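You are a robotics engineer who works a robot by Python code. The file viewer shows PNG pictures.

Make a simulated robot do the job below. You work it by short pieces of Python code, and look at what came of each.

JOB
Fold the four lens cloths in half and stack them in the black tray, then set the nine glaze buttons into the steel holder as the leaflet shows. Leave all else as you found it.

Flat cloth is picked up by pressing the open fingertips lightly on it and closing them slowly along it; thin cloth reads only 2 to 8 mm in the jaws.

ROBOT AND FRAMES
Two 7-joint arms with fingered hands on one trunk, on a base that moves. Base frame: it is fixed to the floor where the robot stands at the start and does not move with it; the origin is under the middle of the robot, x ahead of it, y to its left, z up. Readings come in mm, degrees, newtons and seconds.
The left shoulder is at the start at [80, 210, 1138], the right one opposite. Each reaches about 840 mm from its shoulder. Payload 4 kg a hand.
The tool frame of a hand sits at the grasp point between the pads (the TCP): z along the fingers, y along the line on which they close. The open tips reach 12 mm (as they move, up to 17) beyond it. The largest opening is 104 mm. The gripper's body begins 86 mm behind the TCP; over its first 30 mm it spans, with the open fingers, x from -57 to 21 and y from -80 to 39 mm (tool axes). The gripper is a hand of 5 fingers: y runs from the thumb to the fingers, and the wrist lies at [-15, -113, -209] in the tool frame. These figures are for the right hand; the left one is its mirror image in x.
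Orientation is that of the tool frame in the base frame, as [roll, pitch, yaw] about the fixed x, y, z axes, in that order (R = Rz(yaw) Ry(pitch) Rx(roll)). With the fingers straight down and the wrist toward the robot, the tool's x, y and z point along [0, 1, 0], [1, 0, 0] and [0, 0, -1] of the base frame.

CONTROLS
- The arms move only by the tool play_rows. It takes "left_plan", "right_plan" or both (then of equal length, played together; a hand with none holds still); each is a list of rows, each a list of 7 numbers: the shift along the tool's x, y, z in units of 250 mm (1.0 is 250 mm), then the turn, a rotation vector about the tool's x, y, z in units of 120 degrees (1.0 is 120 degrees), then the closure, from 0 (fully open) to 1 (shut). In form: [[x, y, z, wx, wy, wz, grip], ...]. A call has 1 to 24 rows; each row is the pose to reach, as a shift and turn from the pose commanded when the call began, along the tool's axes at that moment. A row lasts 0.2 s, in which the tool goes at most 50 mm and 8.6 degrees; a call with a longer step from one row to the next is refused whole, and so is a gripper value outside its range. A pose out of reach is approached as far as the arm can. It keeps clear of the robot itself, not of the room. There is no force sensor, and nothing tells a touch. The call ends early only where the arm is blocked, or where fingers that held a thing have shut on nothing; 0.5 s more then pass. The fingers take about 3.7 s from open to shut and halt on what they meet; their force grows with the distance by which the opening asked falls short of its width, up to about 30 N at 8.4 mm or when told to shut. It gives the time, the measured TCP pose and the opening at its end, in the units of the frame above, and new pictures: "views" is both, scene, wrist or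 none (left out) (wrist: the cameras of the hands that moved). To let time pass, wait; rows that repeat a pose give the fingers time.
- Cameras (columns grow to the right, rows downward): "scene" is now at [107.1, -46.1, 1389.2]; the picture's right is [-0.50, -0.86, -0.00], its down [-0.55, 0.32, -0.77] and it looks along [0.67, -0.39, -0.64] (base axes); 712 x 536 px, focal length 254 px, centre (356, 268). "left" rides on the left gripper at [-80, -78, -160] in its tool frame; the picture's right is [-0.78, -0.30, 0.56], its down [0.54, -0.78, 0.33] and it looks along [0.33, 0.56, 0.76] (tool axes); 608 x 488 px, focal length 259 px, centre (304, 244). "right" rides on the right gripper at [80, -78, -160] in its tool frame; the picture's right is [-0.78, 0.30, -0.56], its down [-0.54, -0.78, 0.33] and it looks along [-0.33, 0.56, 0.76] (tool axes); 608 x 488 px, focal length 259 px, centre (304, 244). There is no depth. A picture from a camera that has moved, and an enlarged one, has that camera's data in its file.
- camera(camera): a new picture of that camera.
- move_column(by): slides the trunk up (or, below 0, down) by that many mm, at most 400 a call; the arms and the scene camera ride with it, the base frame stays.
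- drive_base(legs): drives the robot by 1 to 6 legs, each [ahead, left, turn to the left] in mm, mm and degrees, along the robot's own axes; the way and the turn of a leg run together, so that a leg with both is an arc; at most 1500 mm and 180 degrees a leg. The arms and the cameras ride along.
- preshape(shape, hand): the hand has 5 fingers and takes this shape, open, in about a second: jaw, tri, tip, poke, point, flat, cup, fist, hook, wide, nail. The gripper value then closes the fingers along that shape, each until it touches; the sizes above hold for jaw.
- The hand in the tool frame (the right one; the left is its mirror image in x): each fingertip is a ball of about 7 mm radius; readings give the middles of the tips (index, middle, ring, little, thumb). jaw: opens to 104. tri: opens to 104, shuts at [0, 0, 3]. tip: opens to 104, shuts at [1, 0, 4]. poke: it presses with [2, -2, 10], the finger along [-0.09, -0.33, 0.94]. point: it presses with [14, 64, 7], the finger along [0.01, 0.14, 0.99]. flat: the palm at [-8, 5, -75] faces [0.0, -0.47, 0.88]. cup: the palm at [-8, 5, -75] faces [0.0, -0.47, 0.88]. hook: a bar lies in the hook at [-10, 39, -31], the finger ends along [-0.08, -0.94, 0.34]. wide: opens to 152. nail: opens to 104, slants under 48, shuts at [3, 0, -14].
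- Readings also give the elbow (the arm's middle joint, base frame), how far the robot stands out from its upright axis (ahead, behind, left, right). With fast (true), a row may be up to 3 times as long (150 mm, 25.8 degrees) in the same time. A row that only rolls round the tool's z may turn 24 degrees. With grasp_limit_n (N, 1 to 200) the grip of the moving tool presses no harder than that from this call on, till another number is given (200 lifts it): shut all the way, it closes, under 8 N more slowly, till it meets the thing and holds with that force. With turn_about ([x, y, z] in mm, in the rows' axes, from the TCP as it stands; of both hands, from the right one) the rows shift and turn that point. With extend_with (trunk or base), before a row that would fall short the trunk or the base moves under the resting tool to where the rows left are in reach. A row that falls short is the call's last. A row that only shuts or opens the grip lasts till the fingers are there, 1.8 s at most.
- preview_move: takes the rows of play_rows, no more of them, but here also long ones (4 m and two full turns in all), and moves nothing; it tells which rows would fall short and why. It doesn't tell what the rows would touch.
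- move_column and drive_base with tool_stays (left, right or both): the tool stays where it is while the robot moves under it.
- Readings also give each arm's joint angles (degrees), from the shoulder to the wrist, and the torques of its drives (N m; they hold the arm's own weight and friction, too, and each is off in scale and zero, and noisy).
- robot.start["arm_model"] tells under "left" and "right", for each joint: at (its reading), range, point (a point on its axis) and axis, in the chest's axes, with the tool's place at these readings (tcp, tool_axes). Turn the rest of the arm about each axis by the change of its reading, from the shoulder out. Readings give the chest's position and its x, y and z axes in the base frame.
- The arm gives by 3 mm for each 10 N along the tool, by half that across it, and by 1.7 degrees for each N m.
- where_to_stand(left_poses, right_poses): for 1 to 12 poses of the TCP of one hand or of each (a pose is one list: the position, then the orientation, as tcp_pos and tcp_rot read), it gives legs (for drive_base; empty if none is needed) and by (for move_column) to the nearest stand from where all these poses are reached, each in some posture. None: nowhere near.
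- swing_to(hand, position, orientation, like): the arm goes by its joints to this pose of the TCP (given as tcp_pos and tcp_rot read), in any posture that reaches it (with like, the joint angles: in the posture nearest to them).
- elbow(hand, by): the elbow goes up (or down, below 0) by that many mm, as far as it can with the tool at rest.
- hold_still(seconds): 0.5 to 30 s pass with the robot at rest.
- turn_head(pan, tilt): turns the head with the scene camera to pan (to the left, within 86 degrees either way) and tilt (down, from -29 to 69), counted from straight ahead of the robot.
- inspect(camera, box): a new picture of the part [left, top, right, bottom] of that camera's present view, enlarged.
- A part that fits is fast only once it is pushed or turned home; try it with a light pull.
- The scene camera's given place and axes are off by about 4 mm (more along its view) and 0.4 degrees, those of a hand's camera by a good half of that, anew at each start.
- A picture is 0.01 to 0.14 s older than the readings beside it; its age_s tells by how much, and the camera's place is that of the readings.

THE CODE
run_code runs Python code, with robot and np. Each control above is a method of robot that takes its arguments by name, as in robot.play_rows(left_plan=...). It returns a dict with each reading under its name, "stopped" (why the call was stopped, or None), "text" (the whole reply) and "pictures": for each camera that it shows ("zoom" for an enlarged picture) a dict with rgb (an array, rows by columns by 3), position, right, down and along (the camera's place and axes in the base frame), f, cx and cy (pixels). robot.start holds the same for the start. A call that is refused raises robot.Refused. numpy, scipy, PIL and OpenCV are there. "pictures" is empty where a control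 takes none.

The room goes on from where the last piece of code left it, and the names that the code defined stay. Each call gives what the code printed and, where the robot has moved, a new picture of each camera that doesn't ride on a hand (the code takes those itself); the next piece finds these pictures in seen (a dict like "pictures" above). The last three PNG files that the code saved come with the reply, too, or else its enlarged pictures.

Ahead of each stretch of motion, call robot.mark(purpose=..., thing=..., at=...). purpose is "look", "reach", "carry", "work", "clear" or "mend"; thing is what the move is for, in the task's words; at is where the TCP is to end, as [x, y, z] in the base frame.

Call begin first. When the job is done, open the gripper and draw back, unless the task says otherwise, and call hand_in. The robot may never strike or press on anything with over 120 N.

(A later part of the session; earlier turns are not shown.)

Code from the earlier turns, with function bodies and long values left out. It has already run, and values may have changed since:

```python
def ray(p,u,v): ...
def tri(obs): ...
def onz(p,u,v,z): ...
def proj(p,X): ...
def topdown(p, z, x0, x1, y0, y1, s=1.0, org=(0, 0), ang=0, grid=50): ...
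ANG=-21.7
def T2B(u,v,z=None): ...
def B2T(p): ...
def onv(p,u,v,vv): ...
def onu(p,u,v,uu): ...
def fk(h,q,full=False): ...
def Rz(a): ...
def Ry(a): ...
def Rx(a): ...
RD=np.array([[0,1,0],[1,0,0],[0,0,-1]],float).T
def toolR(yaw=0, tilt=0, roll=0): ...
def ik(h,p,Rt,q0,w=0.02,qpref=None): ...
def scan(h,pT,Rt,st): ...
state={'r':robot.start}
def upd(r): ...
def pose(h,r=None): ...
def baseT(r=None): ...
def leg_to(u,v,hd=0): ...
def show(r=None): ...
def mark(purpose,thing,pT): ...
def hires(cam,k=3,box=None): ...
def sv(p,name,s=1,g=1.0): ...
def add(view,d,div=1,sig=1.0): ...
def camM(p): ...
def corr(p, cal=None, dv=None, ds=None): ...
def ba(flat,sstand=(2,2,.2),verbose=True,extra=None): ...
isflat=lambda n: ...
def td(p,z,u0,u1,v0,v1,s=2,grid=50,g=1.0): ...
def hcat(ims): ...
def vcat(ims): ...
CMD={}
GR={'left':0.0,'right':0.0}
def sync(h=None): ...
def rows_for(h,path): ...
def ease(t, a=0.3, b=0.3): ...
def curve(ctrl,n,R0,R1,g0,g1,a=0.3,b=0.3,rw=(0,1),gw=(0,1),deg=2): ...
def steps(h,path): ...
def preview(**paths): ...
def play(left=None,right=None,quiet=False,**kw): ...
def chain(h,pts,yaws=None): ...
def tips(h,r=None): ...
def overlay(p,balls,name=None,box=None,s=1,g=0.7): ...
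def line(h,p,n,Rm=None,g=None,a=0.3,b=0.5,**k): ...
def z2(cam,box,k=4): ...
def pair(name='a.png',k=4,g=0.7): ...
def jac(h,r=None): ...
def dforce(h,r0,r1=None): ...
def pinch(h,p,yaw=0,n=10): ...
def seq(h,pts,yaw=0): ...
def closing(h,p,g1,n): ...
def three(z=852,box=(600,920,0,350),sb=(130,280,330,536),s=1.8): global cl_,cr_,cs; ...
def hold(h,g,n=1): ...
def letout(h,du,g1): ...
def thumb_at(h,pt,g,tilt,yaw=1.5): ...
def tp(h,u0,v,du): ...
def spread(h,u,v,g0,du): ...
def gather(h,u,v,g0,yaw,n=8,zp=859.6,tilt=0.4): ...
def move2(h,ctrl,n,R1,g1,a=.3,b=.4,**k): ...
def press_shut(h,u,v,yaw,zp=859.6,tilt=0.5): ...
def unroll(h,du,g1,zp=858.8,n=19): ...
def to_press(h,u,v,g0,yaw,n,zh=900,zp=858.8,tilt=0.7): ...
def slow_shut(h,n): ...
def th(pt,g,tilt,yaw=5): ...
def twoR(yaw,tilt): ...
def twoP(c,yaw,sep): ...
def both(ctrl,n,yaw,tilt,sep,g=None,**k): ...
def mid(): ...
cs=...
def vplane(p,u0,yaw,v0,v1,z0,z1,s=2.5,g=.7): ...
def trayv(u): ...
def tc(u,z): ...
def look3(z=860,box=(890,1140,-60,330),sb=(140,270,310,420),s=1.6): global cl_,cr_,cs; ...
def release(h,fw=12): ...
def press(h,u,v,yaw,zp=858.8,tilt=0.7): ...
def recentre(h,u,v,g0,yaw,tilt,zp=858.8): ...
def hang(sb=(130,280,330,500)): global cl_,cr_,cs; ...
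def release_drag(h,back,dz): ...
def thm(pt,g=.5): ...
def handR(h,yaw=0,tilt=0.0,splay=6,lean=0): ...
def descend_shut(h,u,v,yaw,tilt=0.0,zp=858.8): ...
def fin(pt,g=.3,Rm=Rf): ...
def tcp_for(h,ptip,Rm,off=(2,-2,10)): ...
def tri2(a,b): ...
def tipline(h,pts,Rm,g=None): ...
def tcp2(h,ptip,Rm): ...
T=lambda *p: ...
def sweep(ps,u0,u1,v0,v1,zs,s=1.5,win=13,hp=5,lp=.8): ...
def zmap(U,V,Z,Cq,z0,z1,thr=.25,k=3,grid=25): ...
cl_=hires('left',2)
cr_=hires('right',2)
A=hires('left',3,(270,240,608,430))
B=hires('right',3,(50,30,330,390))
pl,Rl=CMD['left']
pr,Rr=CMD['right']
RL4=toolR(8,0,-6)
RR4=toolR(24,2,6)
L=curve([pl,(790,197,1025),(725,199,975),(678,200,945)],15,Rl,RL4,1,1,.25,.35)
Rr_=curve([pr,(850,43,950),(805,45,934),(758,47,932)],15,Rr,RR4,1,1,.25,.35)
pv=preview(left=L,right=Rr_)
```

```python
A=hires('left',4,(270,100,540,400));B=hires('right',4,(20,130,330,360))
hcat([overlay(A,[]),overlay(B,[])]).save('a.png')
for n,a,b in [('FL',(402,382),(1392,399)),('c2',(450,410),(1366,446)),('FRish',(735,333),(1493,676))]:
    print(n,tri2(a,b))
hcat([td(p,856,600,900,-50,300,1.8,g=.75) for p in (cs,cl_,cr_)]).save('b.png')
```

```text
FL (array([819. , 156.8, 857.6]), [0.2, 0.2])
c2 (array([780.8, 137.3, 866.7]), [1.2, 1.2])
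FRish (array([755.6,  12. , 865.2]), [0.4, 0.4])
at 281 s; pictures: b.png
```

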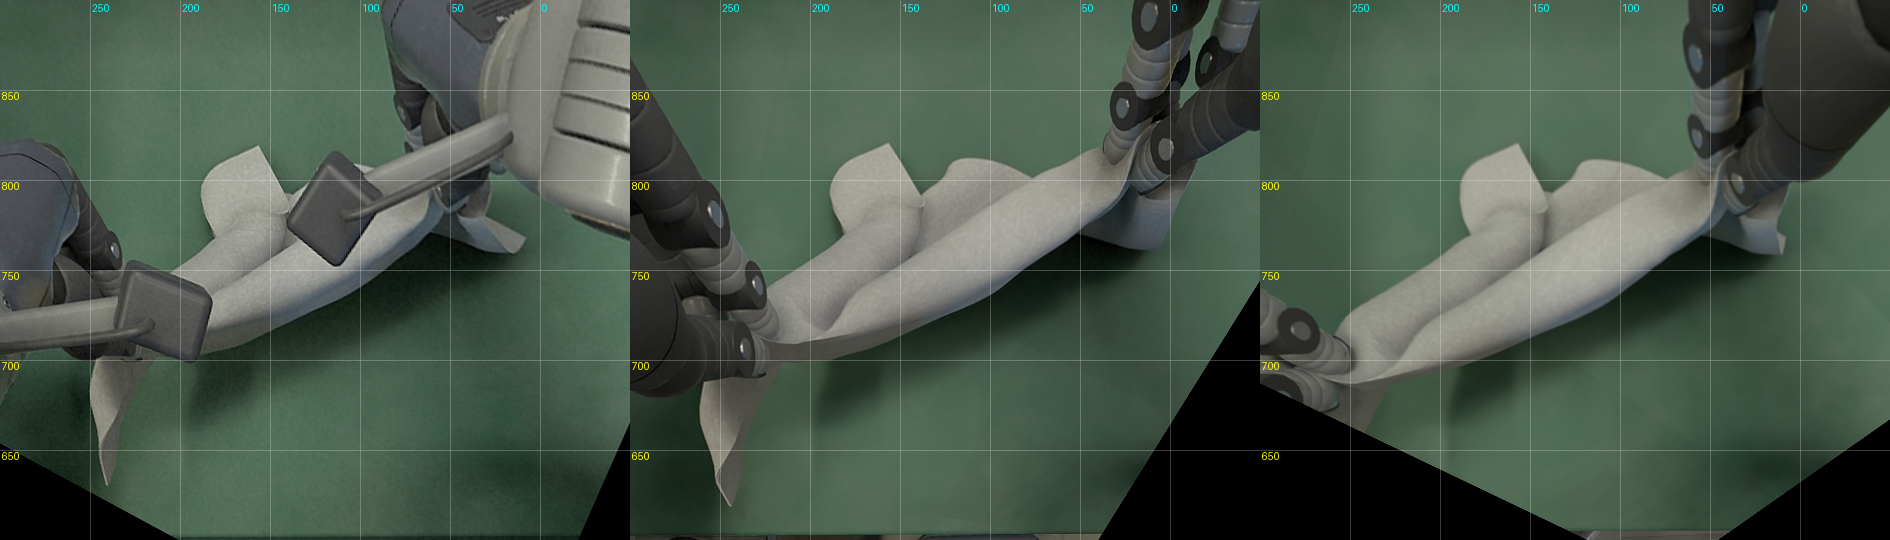

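```python
pl,Rl=CMD['left'];pr,Rr=CMD['right']
RL5=toolR(-8,0,-3)
L=curve([pl,(676,197,912),(680,178,882),(686,150,868)],11,Rl,RL5,1,1,.3,.35)
Rr_=curve([pr,(755,36,945),(752,14,953)],11,Rr,toolR(22,2,8),1,1,.3,.35)
pe=L[-1][0]
for d,g in [((0,0,0),.88),((0,0,1),.8),((1,0,3),.72),((3,1,9),.66),((8,4,22),.62),((18,10,38),.6),((28,16,48),.58)]:
    L.append((pe+d,RL5,g));Rr_.append(Rr_[-1])
print(np.round([np.linalg.norm(a[0]-b[0]) for a,b in zip(L,Rr_)]))
pv=preview(left=L,right=Rr_)
if 'every row is in reach' in pv['text']:
    mark('mend','white lens cloth',pe)
    r=play(left=L,right=Rr_)
    three(853,(600,900,-80,300))
    sv(cs,'c.png',g=.8)
```

```text
[173. 174. 176. 178. 180. 180. 179. 177. 175. 174. 173. 173. 173. 172. 169. 164. 161. 161.]
{'left': array([19.8,  1.8]), 'right': array([4.6, 0.3])} every row is in reach
left fingertips at the last pose, as now bent (base frame): [[725.0, -118.0, 913.0], [733.0, -102.0, 912.0], [738.0, -87.0, 916.0], [748.0, -73.0, 927.0], [718.0, -107.0, 913.0]]
right fingertips at the last pose, as now bent (base frame): [[709.0, -257.0, 949.0], [709.0, -274.0, 948.0], [703.0, -293.0, 949.0], [706.0, -308.0, 959.0], [698.0, -264.0, 949.0]]
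t 285.5 stopped None base [330.8  43.6   2.1] chest z 1239.4
left [714.1 165.7 917.2] rot [-3.1  0.3 -8.2] gap 43.6 elbow [ 410.2  -21.9 1132. ] q [-87.3, 67.5, 112.2, 126.5, -25.4, -69.3, -61.0]
    tips [[-6.2, 29.3, 4.1], [11.3, 28.7, 4.3], [26.7, 29.2, 0.0], [43.6, 31.6, -12.3], [0.1, -30.2, 2.7]] tq [-0.07, 10.25, -3.09, 4.97, 1.02, 0.45, 0.05]
right [752.   13.6 953.1] rot [ 7.9 -0.4 22. ] gap 0.0 elbow [ 590.1 -355.  1085. ] q [46.6, 58.7, -94.6, 120.2, 33.4, -72.3, 56.0]
    tips [[7.0, 4.8, 4.9], [-10.8, 4.9, 4.2], [-28.0, -0.8, 0.2], [-41.7, 1.8, -11.9], [1.0, -5.7, 4.7]] tq [0.29, 6.27, 2.92, 3.73, -0.41, 0.47, -0.12]
left err [ 0.1 -0.3  1.2] [-0.1  0.1 -0.2]
right err [-0.  -0.4  0.1] [-0.4 -0.  -0.1]
at 286 s; pictures: scene, b.png, c.png
```

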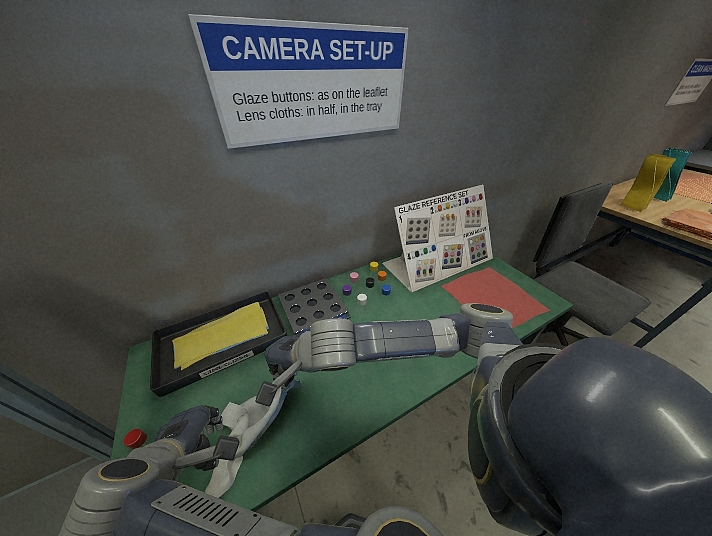

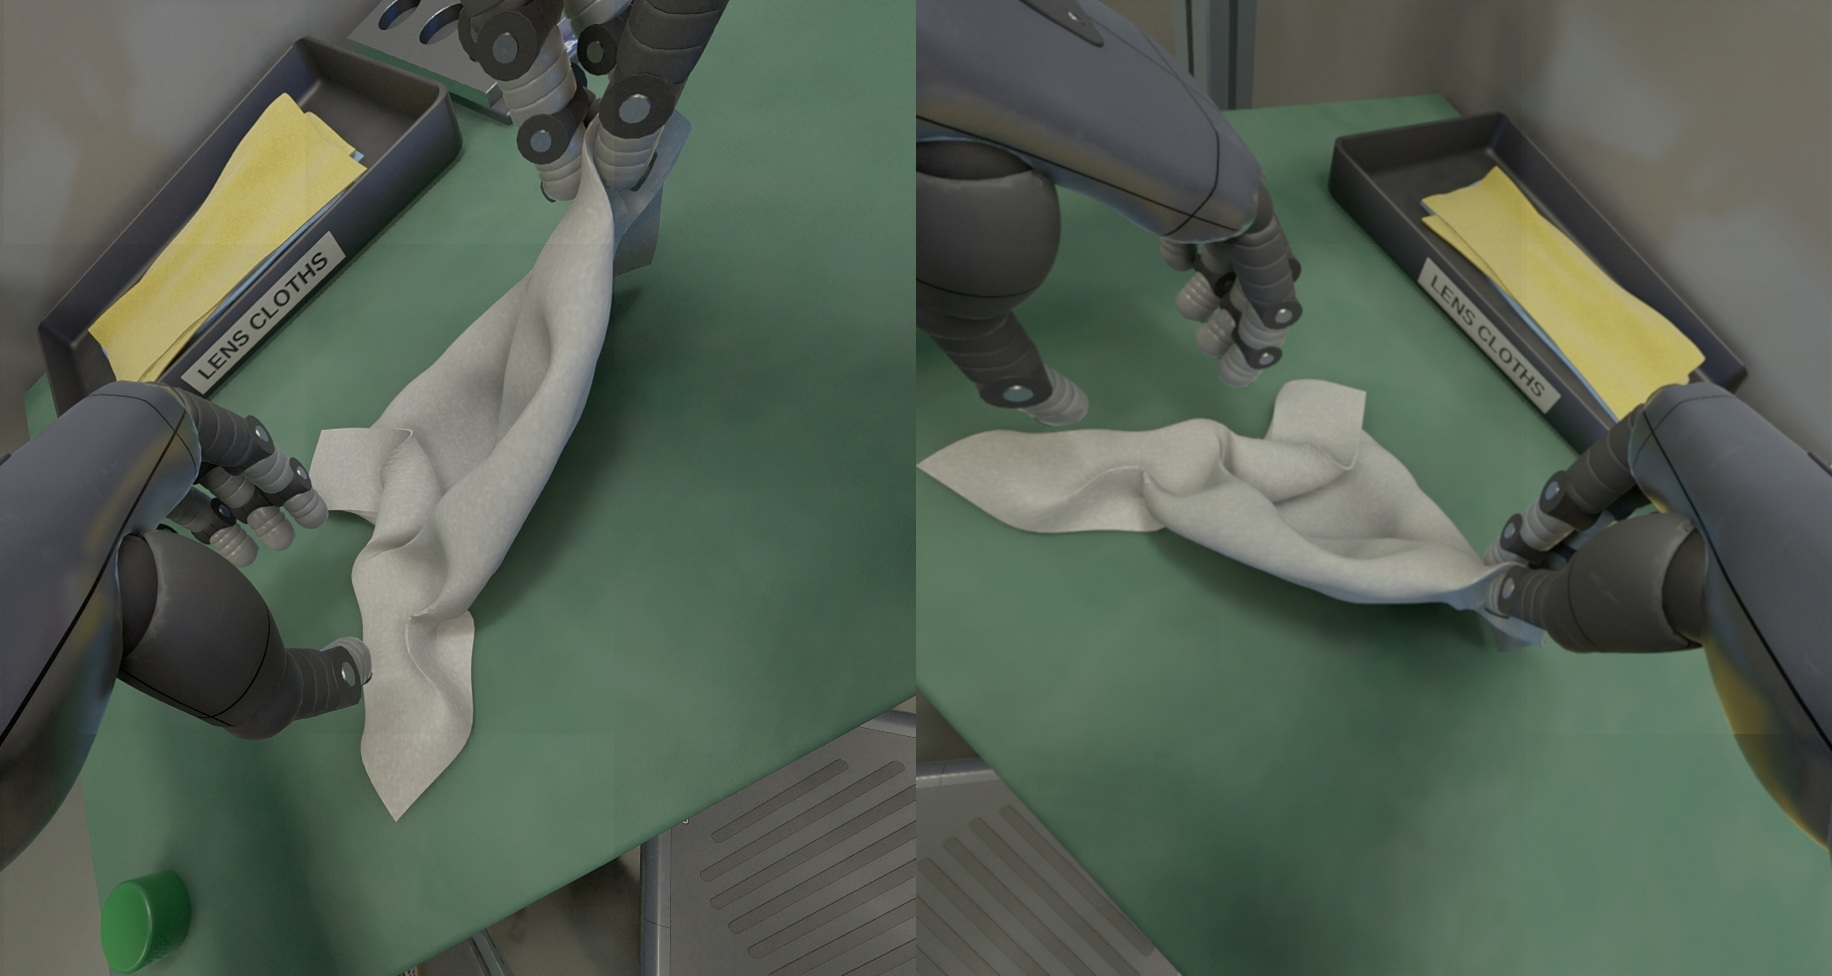

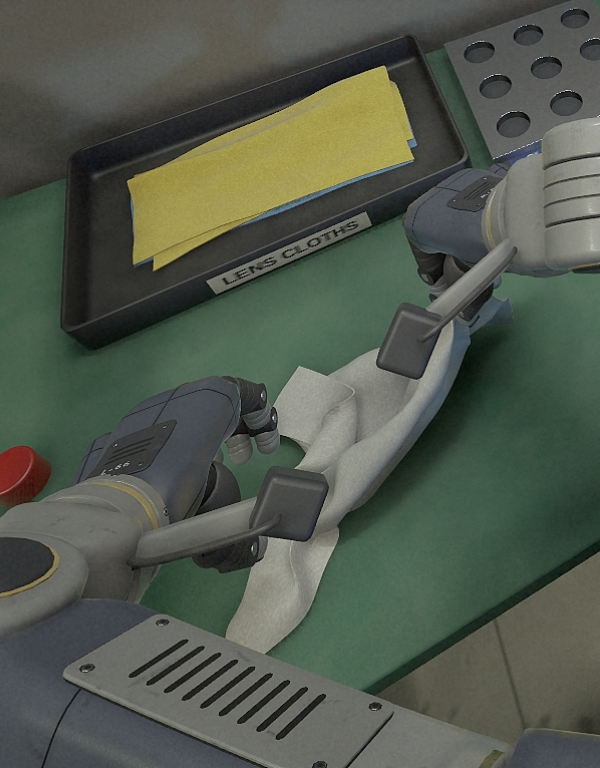

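```python
hcat([td(p,856,590,900,-60,280,1.8,g=.75) for p in (cs,cl_,cr_)]).save('top1.png')
for n,a,b in [('FL',(320,430),(1366,391)),('NL',(395,822),(917,466)),('tubeend',(411,430),(1352,468)),('ruck',(410,619),(1145,472)),('c3',(357,565),(1215,425))]:
    print(n,tri2(a,b))
```

```text
FL (array([820.2, 143.2, 860.2]), [0.1, 0.1])
NL (array([644.1, 211.7, 843.4]), [0.4, 0.4])
tubeend (array([773.8, 105.1, 871. ]), [0.3, 0.3])
ruck (array([700.8, 155. , 867.8]), [0.0, 0.0])
c3 (array([740.8, 165.5, 858. ]), [0.1, 0.1])
at 286 s; pictures: top1.png
```

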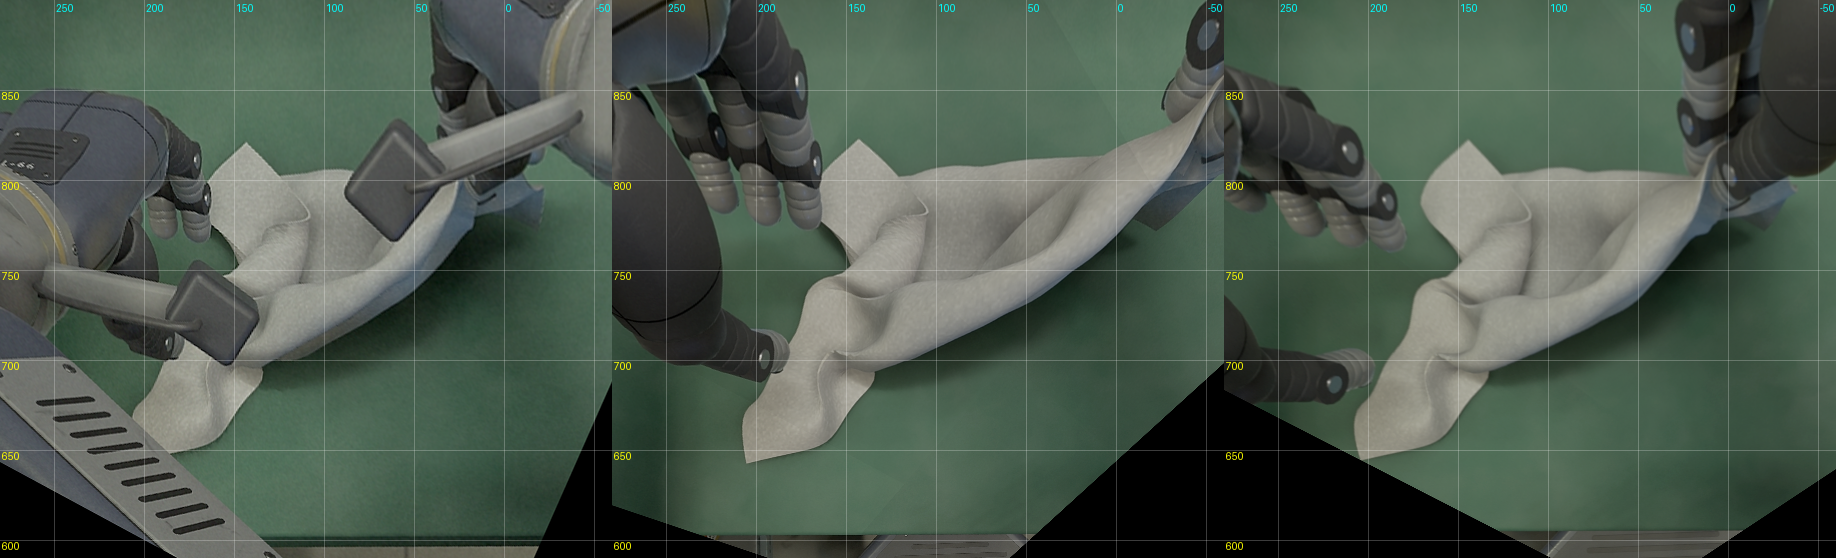

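```python
def tcpi(h,i,ptip,Rm):
    return np.array(ptip,float)-Rm@np.array(state['r'][h+'_fingertips'][i])
pl,Rl=CMD['left'];g=GR['left']
Rd=toolR(-6,-14,0)
P0=np.array([805,139.]);P1=np.array([860,220.])
Tq=lambda xy,z: tcpi('left',0,(xy[0],xy[1],z),Rd)
L=curve([pl,Tq(P0+[-10,5],905),Tq(P0,890),Tq(P0,864)],8,Rl,Rd,g,g,.3,.35,rw=(0,.8))
L+=[(Tq(P0,858),Rd,g),(Tq(P0,856.8),Rd,g)]
for s in ease(np.arange(1,11)/10,.3,.3): L.append((Tq(P0+(P1-P0)*s,856.8),Rd,g))
pv=preview(left=L)
if 'every row is in reach' in pv['text']:
    mark('mend','white lens cloth',L[-1][0])
    r=play(left=L);print(tips('left').round(1))
    three(855,(590,920,-60,300))
```

```text
{'left': array([15.3,  2.7])} every row is in reach
left fingertips at the last pose, as now bent (base frame): [[880.0, -114.0, 858.0], [888.0, -99.0, 858.0], [896.0, -85.0, 862.0], [908.0, -73.0, 873.0], [832.0, -82.0, 873.0]]
t 289.9 stopped None base [330.8  43.6   2.1] chest z 1238.2
left [833.3 228.3 868.7] rot [ 0.8 14.2 -6.1] gap 43.5 elbow [ 568.3   32.4 1127. ] q [-52.1, 67.8, 97.3, 90.3, -49.1, -69.0, -53.6]
    tips [[-6.2, 29.3, 4.1], [11.3, 28.7, 4.3], [26.7, 29.2, 0.0], [41.5, 30.8, -12.8], [0.1, -30.2, 2.7]] tq [0.38, 13.23, -4.23, 3.12, 0.49, 0.66, 0.12]
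right [751.6  13.5 953.3] rot [ 7.9 -0.5 22. ] gap 0.0 elbow [ 590.1 -355.  1084. ] q [46.5, 58.9, -94.4, 120.5, 33.6, -72.6, 56.0]
    tips [[7.0, 4.8, 4.9], [-10.8, 4.9, 4.2], [-28.0, -0.8, 0.2], [-41.7, 1.8, -11.9], [1.0, -5.7, 4.7]] tq [0.36, 6.06, 2.86, 3.32, -0.4, 0.54, -0.13]
left err [-0.  -0.7  0.8] [ 0.   0.2 -0.1]
[[859.9 219.2 857.5]
 [861.2 236.7 857.5]
 [864.3 251.8 861.5]
 [870.6 266.1 873.6]
 [803.6 231.6 873.5]]
at 291 s; pictures: scene, a.png, b.png
```

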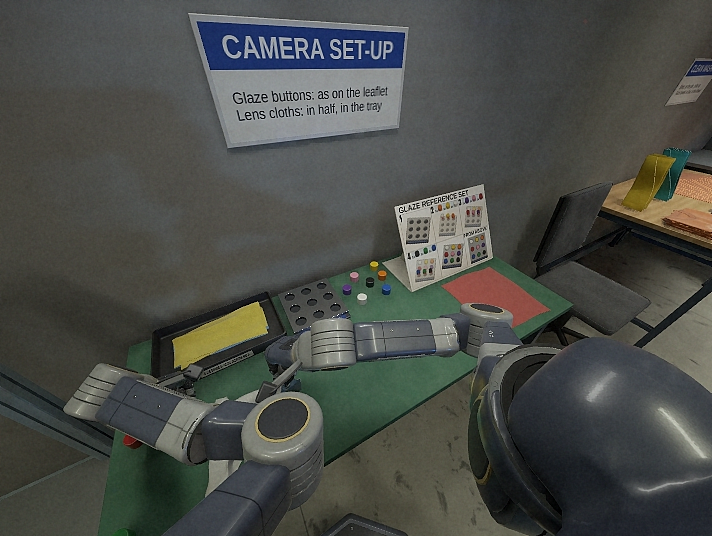

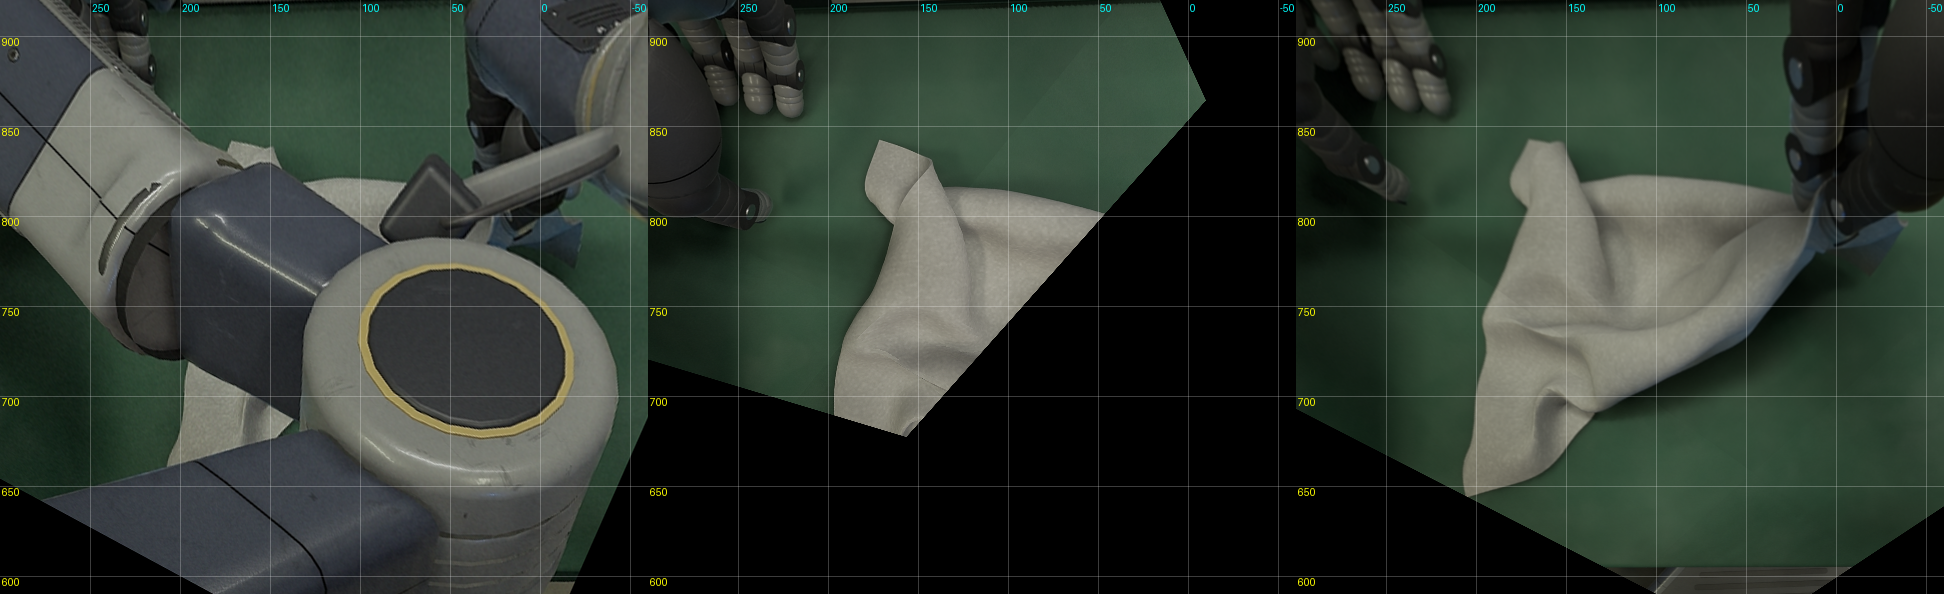

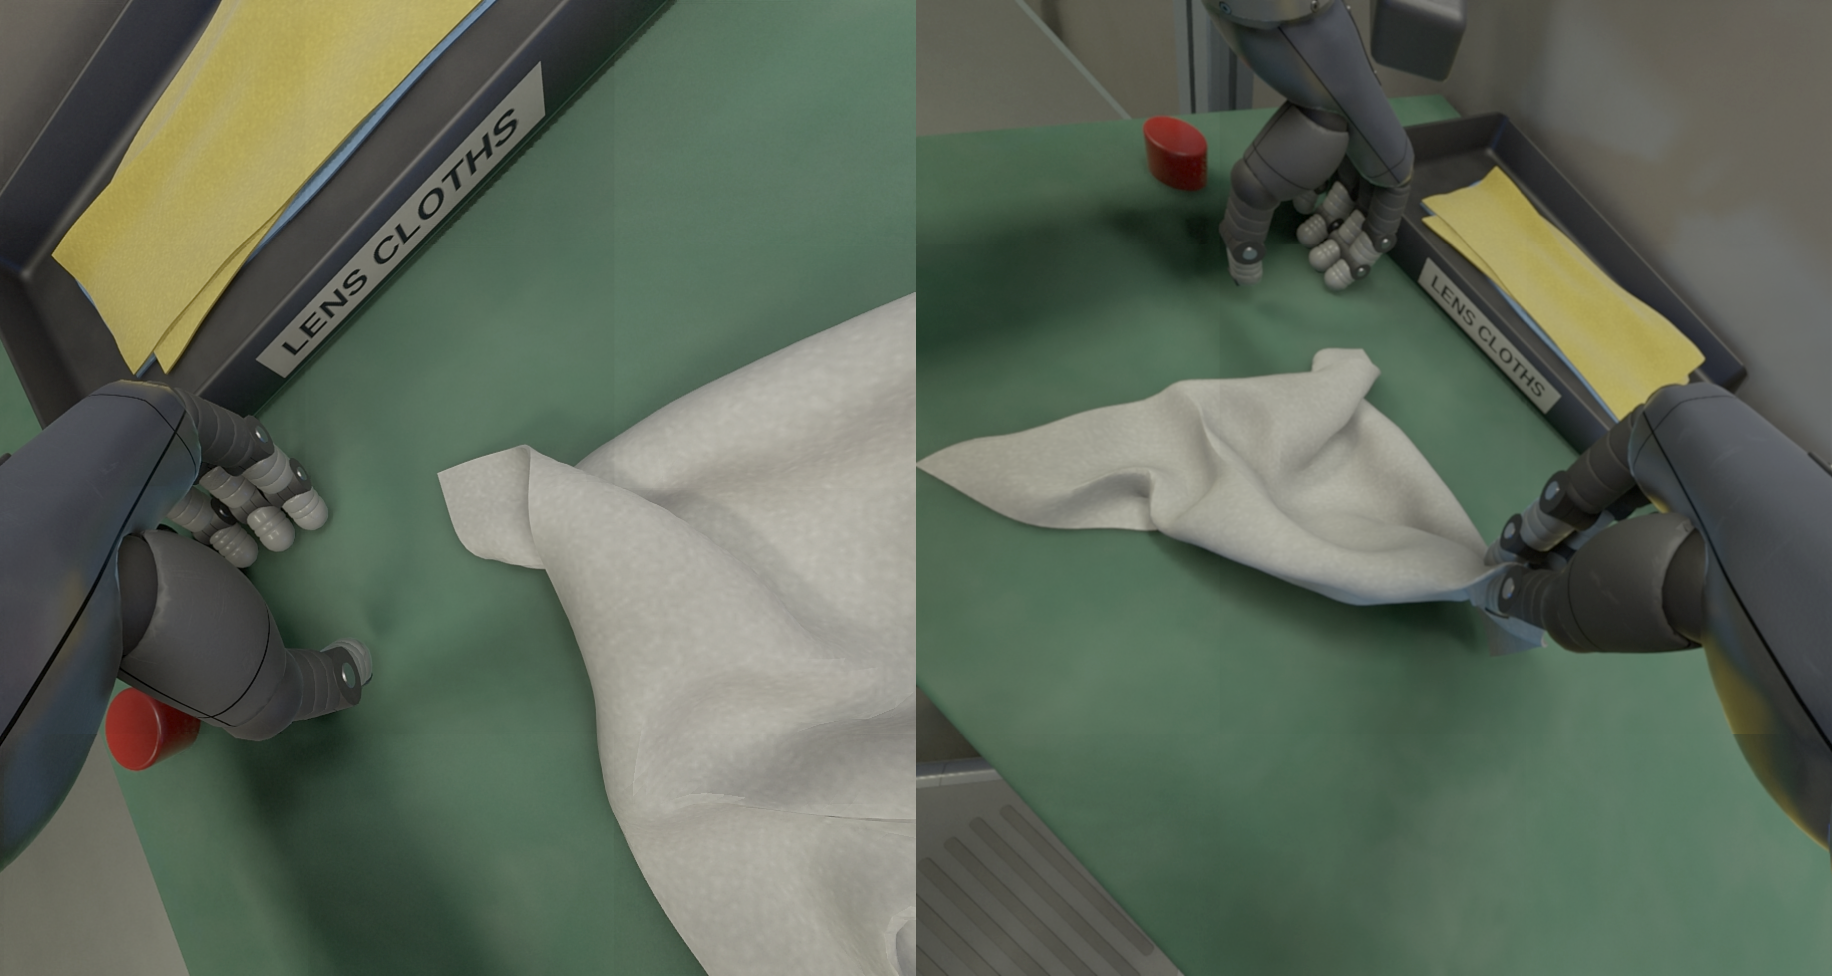

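```python
for n,a,b in [('FL',(438,473),(1363,349)),('tubeend',(526,446),(1380,371)),('leftedge',(475,557),(1317,351))]:
    print(n,tri2(a,b))
A=hires('left',6,(350,200,470,320));B=hires('right',6,(170,150,290,270))
hcat([overlay(A,[]),overlay(B,[])]).save('zoom1.png')
hcat([td(p,860,760,880,100,220,5,grid=10,g=.75) for p in (A,B)]).save('top2.png')
```

```text
FL (array([842.9, 171.1, 854.7]), [0.5, 0.5])
tubeend (array([826.7, 144. , 875. ]), [0.2, 0.2])
leftedge (array([810.4, 177.3, 864.5]), [0.8, 0.8])
at 291 s; pictures: zoom1.png, top2.png
```

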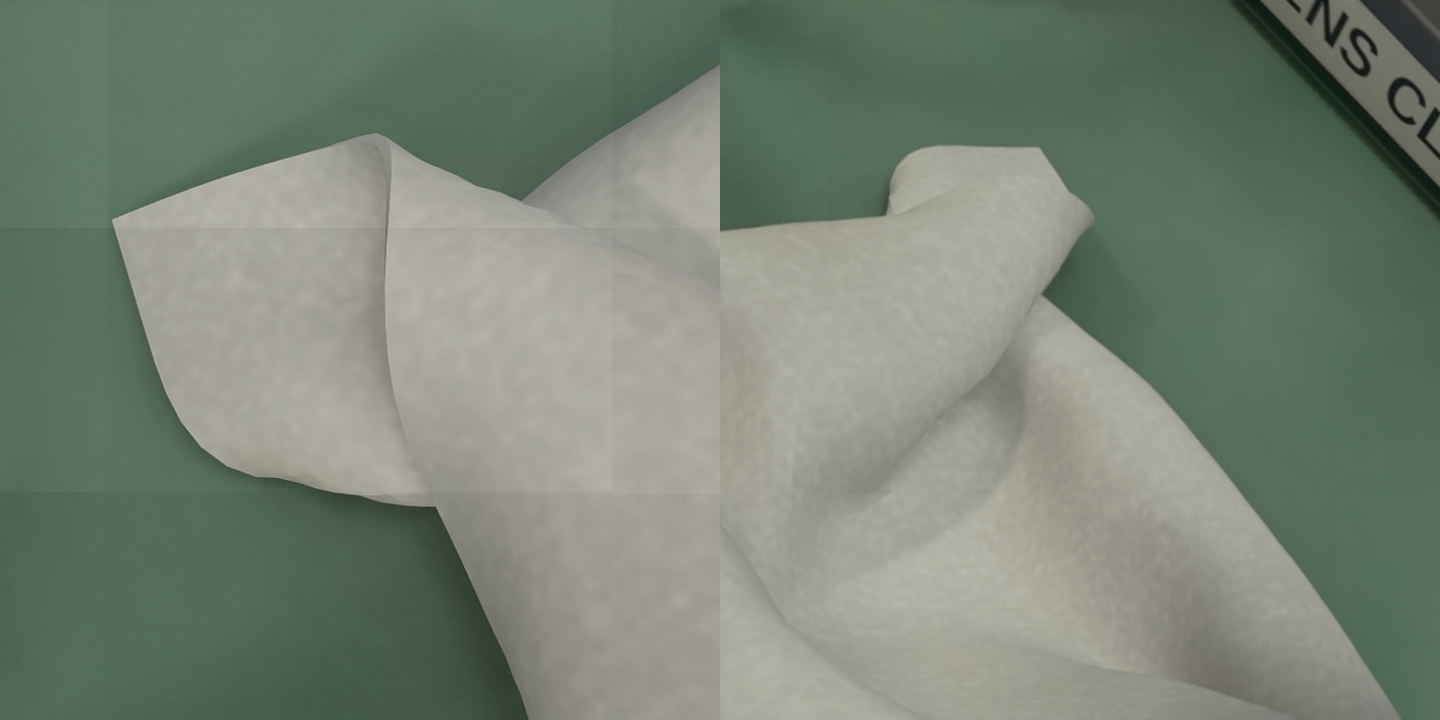

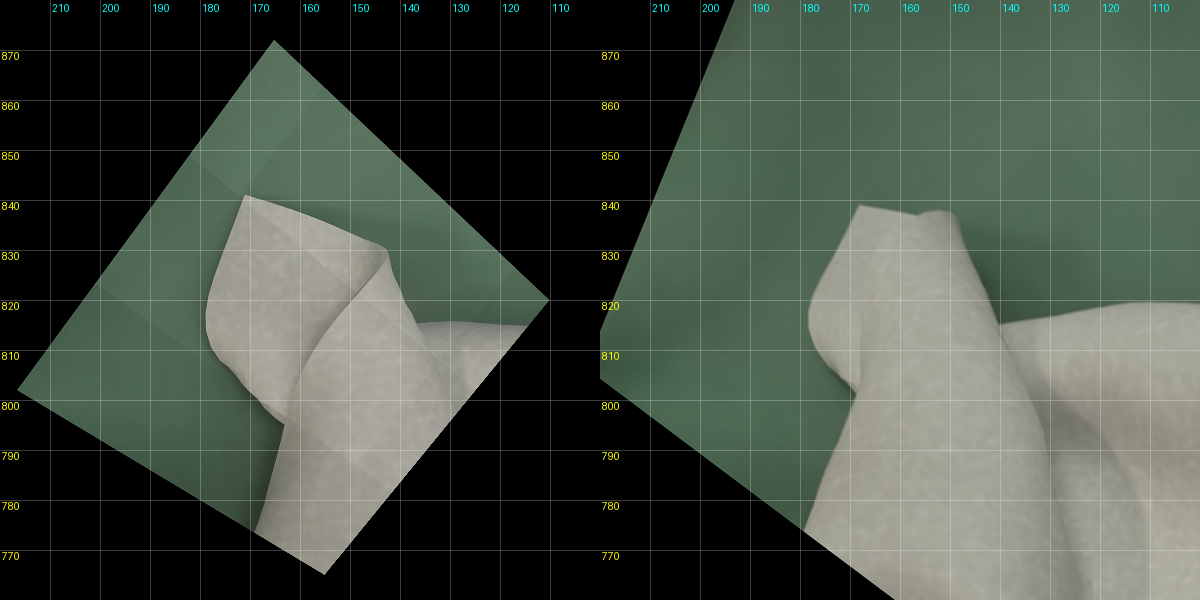

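```python
pl,Rl=CMD['left'];pr,Rr=CMD['right']
RR6=toolR(15,50,5);RL6=toolR(0,5,-55)
L=curve([pl,pl+[-5,0,45],(805,215,945)],18,Rl,RL6,GR['left'],.55,.3,.4,rw=(.1,1))
Rr_=curve([pr,(765,40,1060),(810,45,1190)],18,Rr,RR6,1,1,.3,.35)
pv=preview(left=L,right=Rr_)
```

```text
{'left': array([6.1, 4.3]), 'right': array([17.3,  3.2])} every row is in reach
left fingertips at the last pose, as now bent (base frame): [[851.0, -115.0, 951.0], [856.0, -106.0, 937.0], [862.0, -95.0, 926.0], [871.0, -79.0, 921.0], [799.0, -90.0, 942.0]]
right fingertips at the last pose, as now bent (base frame): [[777.0, -250.0, 1191.0], [775.0, -267.0, 1190.0], [767.0, -285.0, 1187.0], [759.0, -299.0, 1197.0], [768.0, -255.0, 1182.0]]
at 291 s; pictures: scene
```

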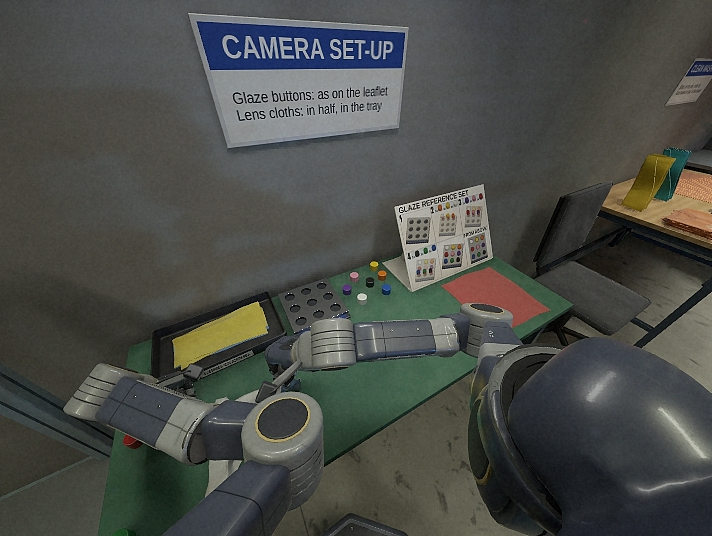

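```python
L=curve([pl,pl+[-5,0,45],(800,190,950)],18,Rl,RL6,GR['left'],.55,.3,.4,rw=(.1,1))
mark('mend','white lens cloth',Rr_[-1][0])
r=play(left=L,right=Rr_)
cs=hires('scene',3,(130,180,370,480));cl_=hires('left',2);cr_=hires('right',2)
sv(cs,'s.png',g=.8);hcat([overlay(cl_,[],box=(300,0,1216,976)),overlay(cr_,[],box=(0,0,916,976))]).save('b.png')
```

```text
t 294.8 stopped None base [330.8  43.6   2.1] chest z 1238.1
left [800.  189.5 950.8] rot [-54.7  -4.4  -2.4] gap 46.5 elbow [ 655.5  102.6 1186. ] q [-30.9, 77.9, 122.5, 101.6, -19.8, -107.3, -69.9]
    tips [[-5.6, 29.8, 3.9], [11.7, 31.3, 3.6], [28.5, 30.7, -0.1], [42.6, 33.7, -12.2], [-0.6, -31.2, 2.8]] tq [0.46, 14.24, -3.02, 2.37, 1.04, -0.69, 0.01]
right [ 809.6   45.  1189.8] rot [ 11.1 -49.1  16.5] gap 0.0 elbow [ 647.5 -318.1 1120. ] q [32.8, 67.5, -79.9, 132.4, -3.8, -80.3, 69.8]
    tips [[7.2, 3.8, 5.3], [-10.8, 4.9, 4.2], [-28.0, -0.8, 0.2], [-41.7, 1.8, -11.9], [0.1, -7.6, 4.6]] tq [-0.04, 7.32, 3.04, 1.87, -0.99, 0.41, -0.08]
left err [ 0.  -0.5  0.8] [ 0.3  0.2 -0.1]
right err [-0.4  0.  -0.2] [-0.2 -0.1  0.2]
at 295 s; pictures: scene, s.png, b.png
```

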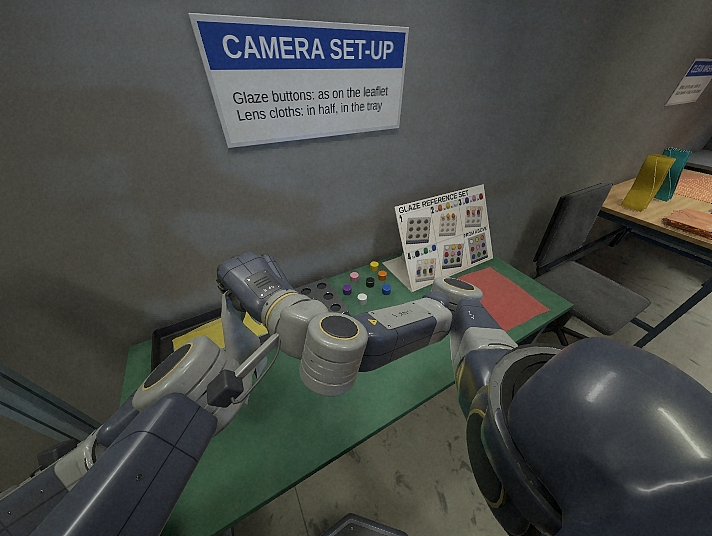

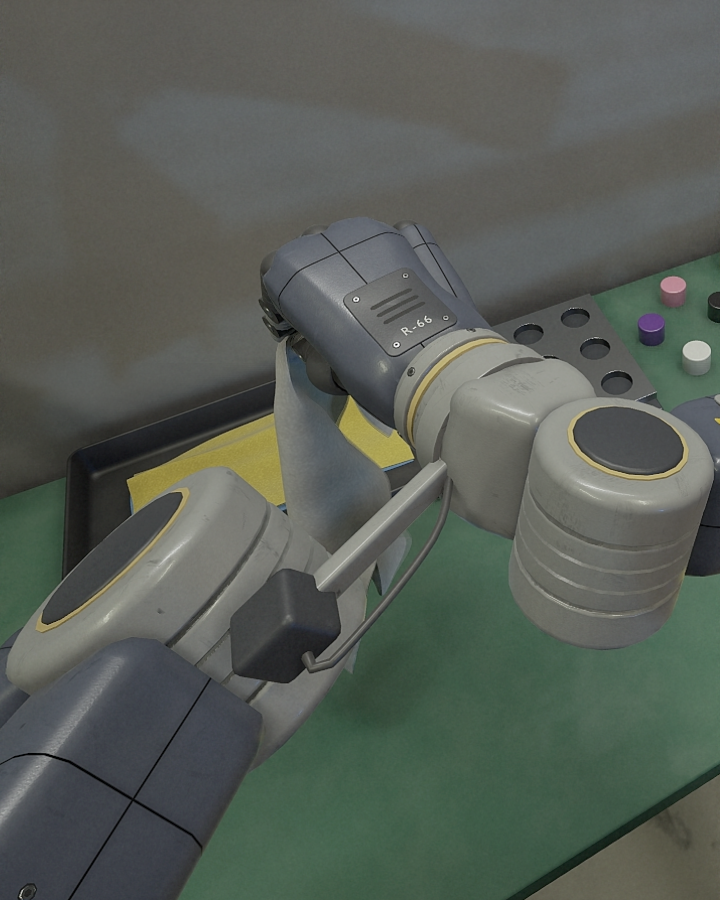

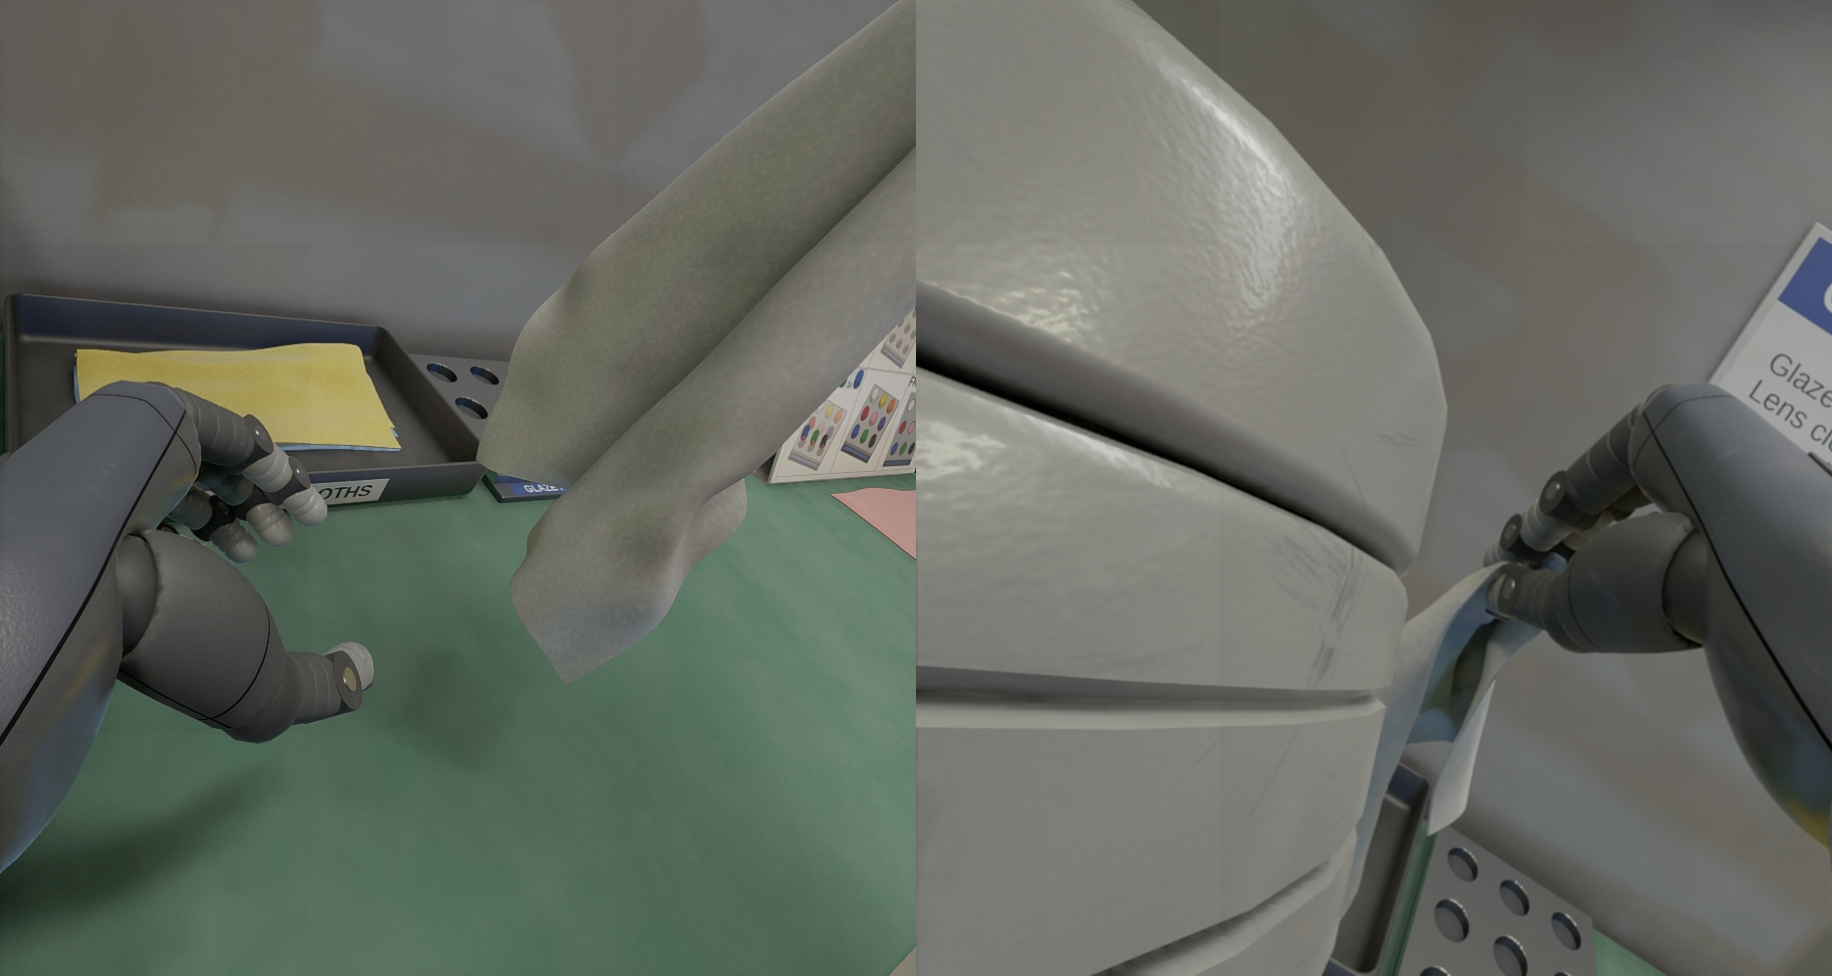

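```python
print([j['range'] for j in robot.start['arm_model']['left']['joints']] if 'joints' in robot.start['arm_model']['left'] else robot.start['arm_model']['left'])
print(tri([(corr(cl_),866,684),(corr(cs),350,671)]))
c6=hires('scene',6,(215,320,290,420));l4=hires('left',4,(360,180,540,360))
hcat([overlay(c6,[]),overlay(l4,[])]).save('zoom1.png')
for h in ['left','right']: print(h,corr(cl_ if h=='left' else cr_)['position'])
print(corr(cs)['position'])
```

```text
{'at': [-54.1, 62.13, 22.62, 100.13, -46.78, -115.24, -0.22], 'range': [[-107.0, 107.0], [-66.0, 124.0], [-147.0, 147.0], [2.0, 147.0], [-164.0, 164.0], [-115.0, 115.0], [-172.0, 172.0]], 'point': [[77.9, 212.3, 69.8], [78.0, 212.2, -0.2], [124.7, 147.7, -42.0], [222.5, -0.5, -156.1], [254.8, 14.6, -64.7], [349.2, 15.8, 116.1], [391.5, 15.7, 60.3]], 'axis': [[-0.0018, 0.0019, 1.0], [-0.81, -0.5864, -0.0003], [-0.5192, 0.717, 0.4652], [-0.6429, -0.6863, 0.3402], [-0.4631, -0.0056, -0.8863], [0.0044, -1.0, 0.0041], [-0.6042, 0.0006, 0.7968]], 'slides': [False, False, False, False, False, False, False], 'tcp': [463.3, 0.6, -92.8], 'tool_axes': [[-0.0013, 1.0, -0.0018], [1.0, 0.0013, 0.003], [0.003, -0.0018, -1.0]]}
(array([748.9,  95.5, 939.1]), [1.9, 1.9])
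left [ 711.   274.1 1099.8]
right [ 618.8   61.7 1236.4]
[ 444.1    6.7 1489.2]
at 295 s; pictures: zoom1.png
```

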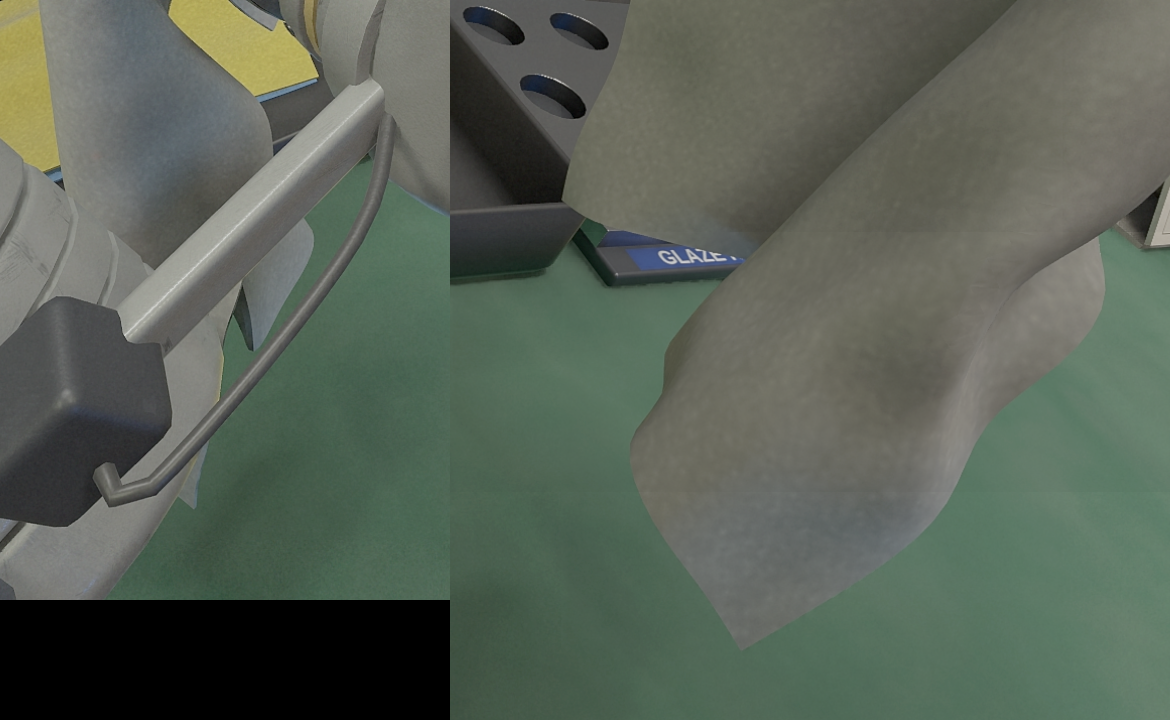

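```python
RT=Rz(ANG)
def chestT(r=None):
    r=r or state['r'];return B2T(np.array(r['chest position'])), RT.T@np.array(r['chest axes']).T
def ikT(h,p,Rm,q0=None,**k):
    c,C=chestT();q0=np.array(state['r'][h+'_joint angles']) if q0 is None else q0
    q,e=ik(h,C.T@(np.array(p,float)-c),C.T@Rm,q0,**k)
    t,_,pts,_=fk(h,q,True);return q,e,pts@C.T+c
q,e,pts=ikT('left',*pose('left'));print(q.round(0),e,pts.round(0))
q,e,pts=ikT('right',*pose('right'));print(q.round(0),e,pts.round(0))
qn=np.array([-50,60,70,100,-30,-70,-50.])
for yw,tl,ln in [(0,20,40),(0,30,55),(0,45,55),(15,20,60),(30,10,70),(45,0,75),(20,35,70),(0,50,70)]:
    Rm=Rz(yw)@Ry(-tl)@Rx(-ln)@RD
    for qp in (None,qn,np.array([0,20,20,110,0,-30,0.])):
        q,e,pts=ikT('left',(750,100,955),Rm,qpref=qp)
        print((yw,tl,ln),q.round(0),round(e,1),'elbow',pts[3].round(0),'wrist',pts[5].round(0))
```

```text
[ -31.   78.  123.  101.  -20. -107.  -70.] 0.0001200036517651693 [[ 405.  261. 1308.]
 [ 405.  261. 1238.]
 [ 482.  218. 1219.]
 [ 656.  102. 1186.]
 [ 651.  192. 1147.]
 [ 678.  369. 1050.]
 [ 723.  323. 1021.]]
[ 34.  67. -80. 132.  -4. -79.  70.] 0.0004141224661000892 [[ 421. -159. 1308.]
 [ 421. -159. 1238.]
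 [ 492. -203. 1204.]
 [ 646. -320. 1119.]
 [ 616. -235. 1159.]
 [ 595.  -47. 1236.]
 [ 661.  -25. 1233.]]
(0, 20, 40) [-58.  86. 139. 121.   4. -93. -93.] 0.0 elbow [ 561.    4. 1233.] wrist [ 592.  246. 1058.]
(0, 20, 40) [-77.  67. 129. 121.  19. -88. -67.] 0.0 elbow [ 462.  -15. 1132.] wrist [ 592.  246. 1058.]
(0, 20, 40) [-96.  46. 124. 121.  31. -76. -43.] 0.0 elbow [ 376.   38. 1038.] wrist [ 592.  246. 1058.]
(0, 30, 55) [ -45.   77.  145.  110.    6. -115.  -97.] 0.0 elbow [ 615.   51. 1186.] wrist [598. 280. 992.]
(0, 30, 55) [ -62.   64.  136.  110.   29. -108.  -76.] 0.0 elbow [ 532.   15. 1118.] wrist [598. 280. 992.]
(0, 30, 55) [-82.  46. 131. 110.  50. -93. -57.] 0.0 elbow [ 428.   36. 1039.] wrist [598. 280. 992.]
(0, 45, 55) [ -59.   61.  141.  103.   39. -115.  -89.] 0.0 elbow [ 540.   27. 1105.] wrist [594. 280. 951.]
(0, 45, 55) [ -59.   61.  141.  103.   39. -115.  -89.] 0.0 elbow [ 540.   27. 1105.] wrist [594. 280. 951.]
(0, 45, 55) [-79.  46. 136. 103.  60. -99. -75.] 0.0 elbow [ 444.   36. 1042.] wrist [594. 280. 951.]
(15, 20, 60) [ -61.   75.  147.  115.   26. -101.  -77.] 0.0 elbow [ 549.    3. 1178.] wrist [ 568.  247. 1002.]
(15, 20, 60) [-69.  70. 144. 115.  33. -96. -69.] 0.0 elbow [ 509.   -8. 1151.] wrist [ 568.  247. 1002.]
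(15, 20, 60) [-90.  55. 138. 115.  48. -80. -50.] 0.0 elbow [ 402.    7. 1076.] wrist [ 568.  247. 1002.]
(30, 10, 70) [-85.  68. 147. 116.  50. -78. -51.] 0.1 elbow [ 430.  -22. 1139.] wrist [544. 214. 992.]
(30, 10, 70) [-85.  68. 147. 116.  50. -78. -51.] 0.0 elbow [ 430.  -22. 1139.] wrist [544. 214. 992.]
(30, 10, 70) [-94.  62. 145. 116.  54. -70. -45.] 0.0 elbow [ 386.  -12. 1112.] wrist [544. 214. 992.]
(45, 0, 75) [-101.   70.  147.  115.   64.  -52.  -44.] 0.1 elbow [ 351.  -23. 1153.] wrist [524. 165. 995.]
(45, 0, 75) [-101.   70.  147.  115.   64.  -52.  -44.] 0.1 elbow [ 351.  -23. 1153.] wrist [524. 165. 995.]
(45, 0, 75) [-103.   69.  146.  115.   65.  -50.  -43.] 0.0 elbow [ 343.  -19. 1148.] wrist [524. 165. 995.]
(20, 35, 70) [ -74.   59.  147.  104.   57. -100.  -74.] 0.1 elbow [ 478.    6. 1096.] wrist [563. 247. 937.]
(20, 35, 70) [ -74.   59.  147.  104.   57. -100.  -74.] 0.0 elbow [ 478.    6. 1096.] wrist [563. 247. 937.]
(20, 35, 70) [-81.  55. 145. 104.  63. -94. -70.] 0.0 elbow [ 443.    9. 1077.] wrist [563. 247. 937.]
(0, 50, 70) [ -62.   44.  129.   88.   58. -115.  -75.] 0.0 elbow [ 501.   63. 1032.] wrist [633. 302. 905.]
(0, 50, 70) [ -62.   44.  129.   88.   58. -115.  -75.] 0.0 elbow [ 501.   63. 1032.] wrist [633. 302. 905.]
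(0, 50, 70) [ -69.   38.  126.   88.   68. -108.  -71.] 0.0 elbow [ 466.   75. 1009.] wrist [633. 302. 905.]
at 295 s; pictures: none, as the robot has not moved
```

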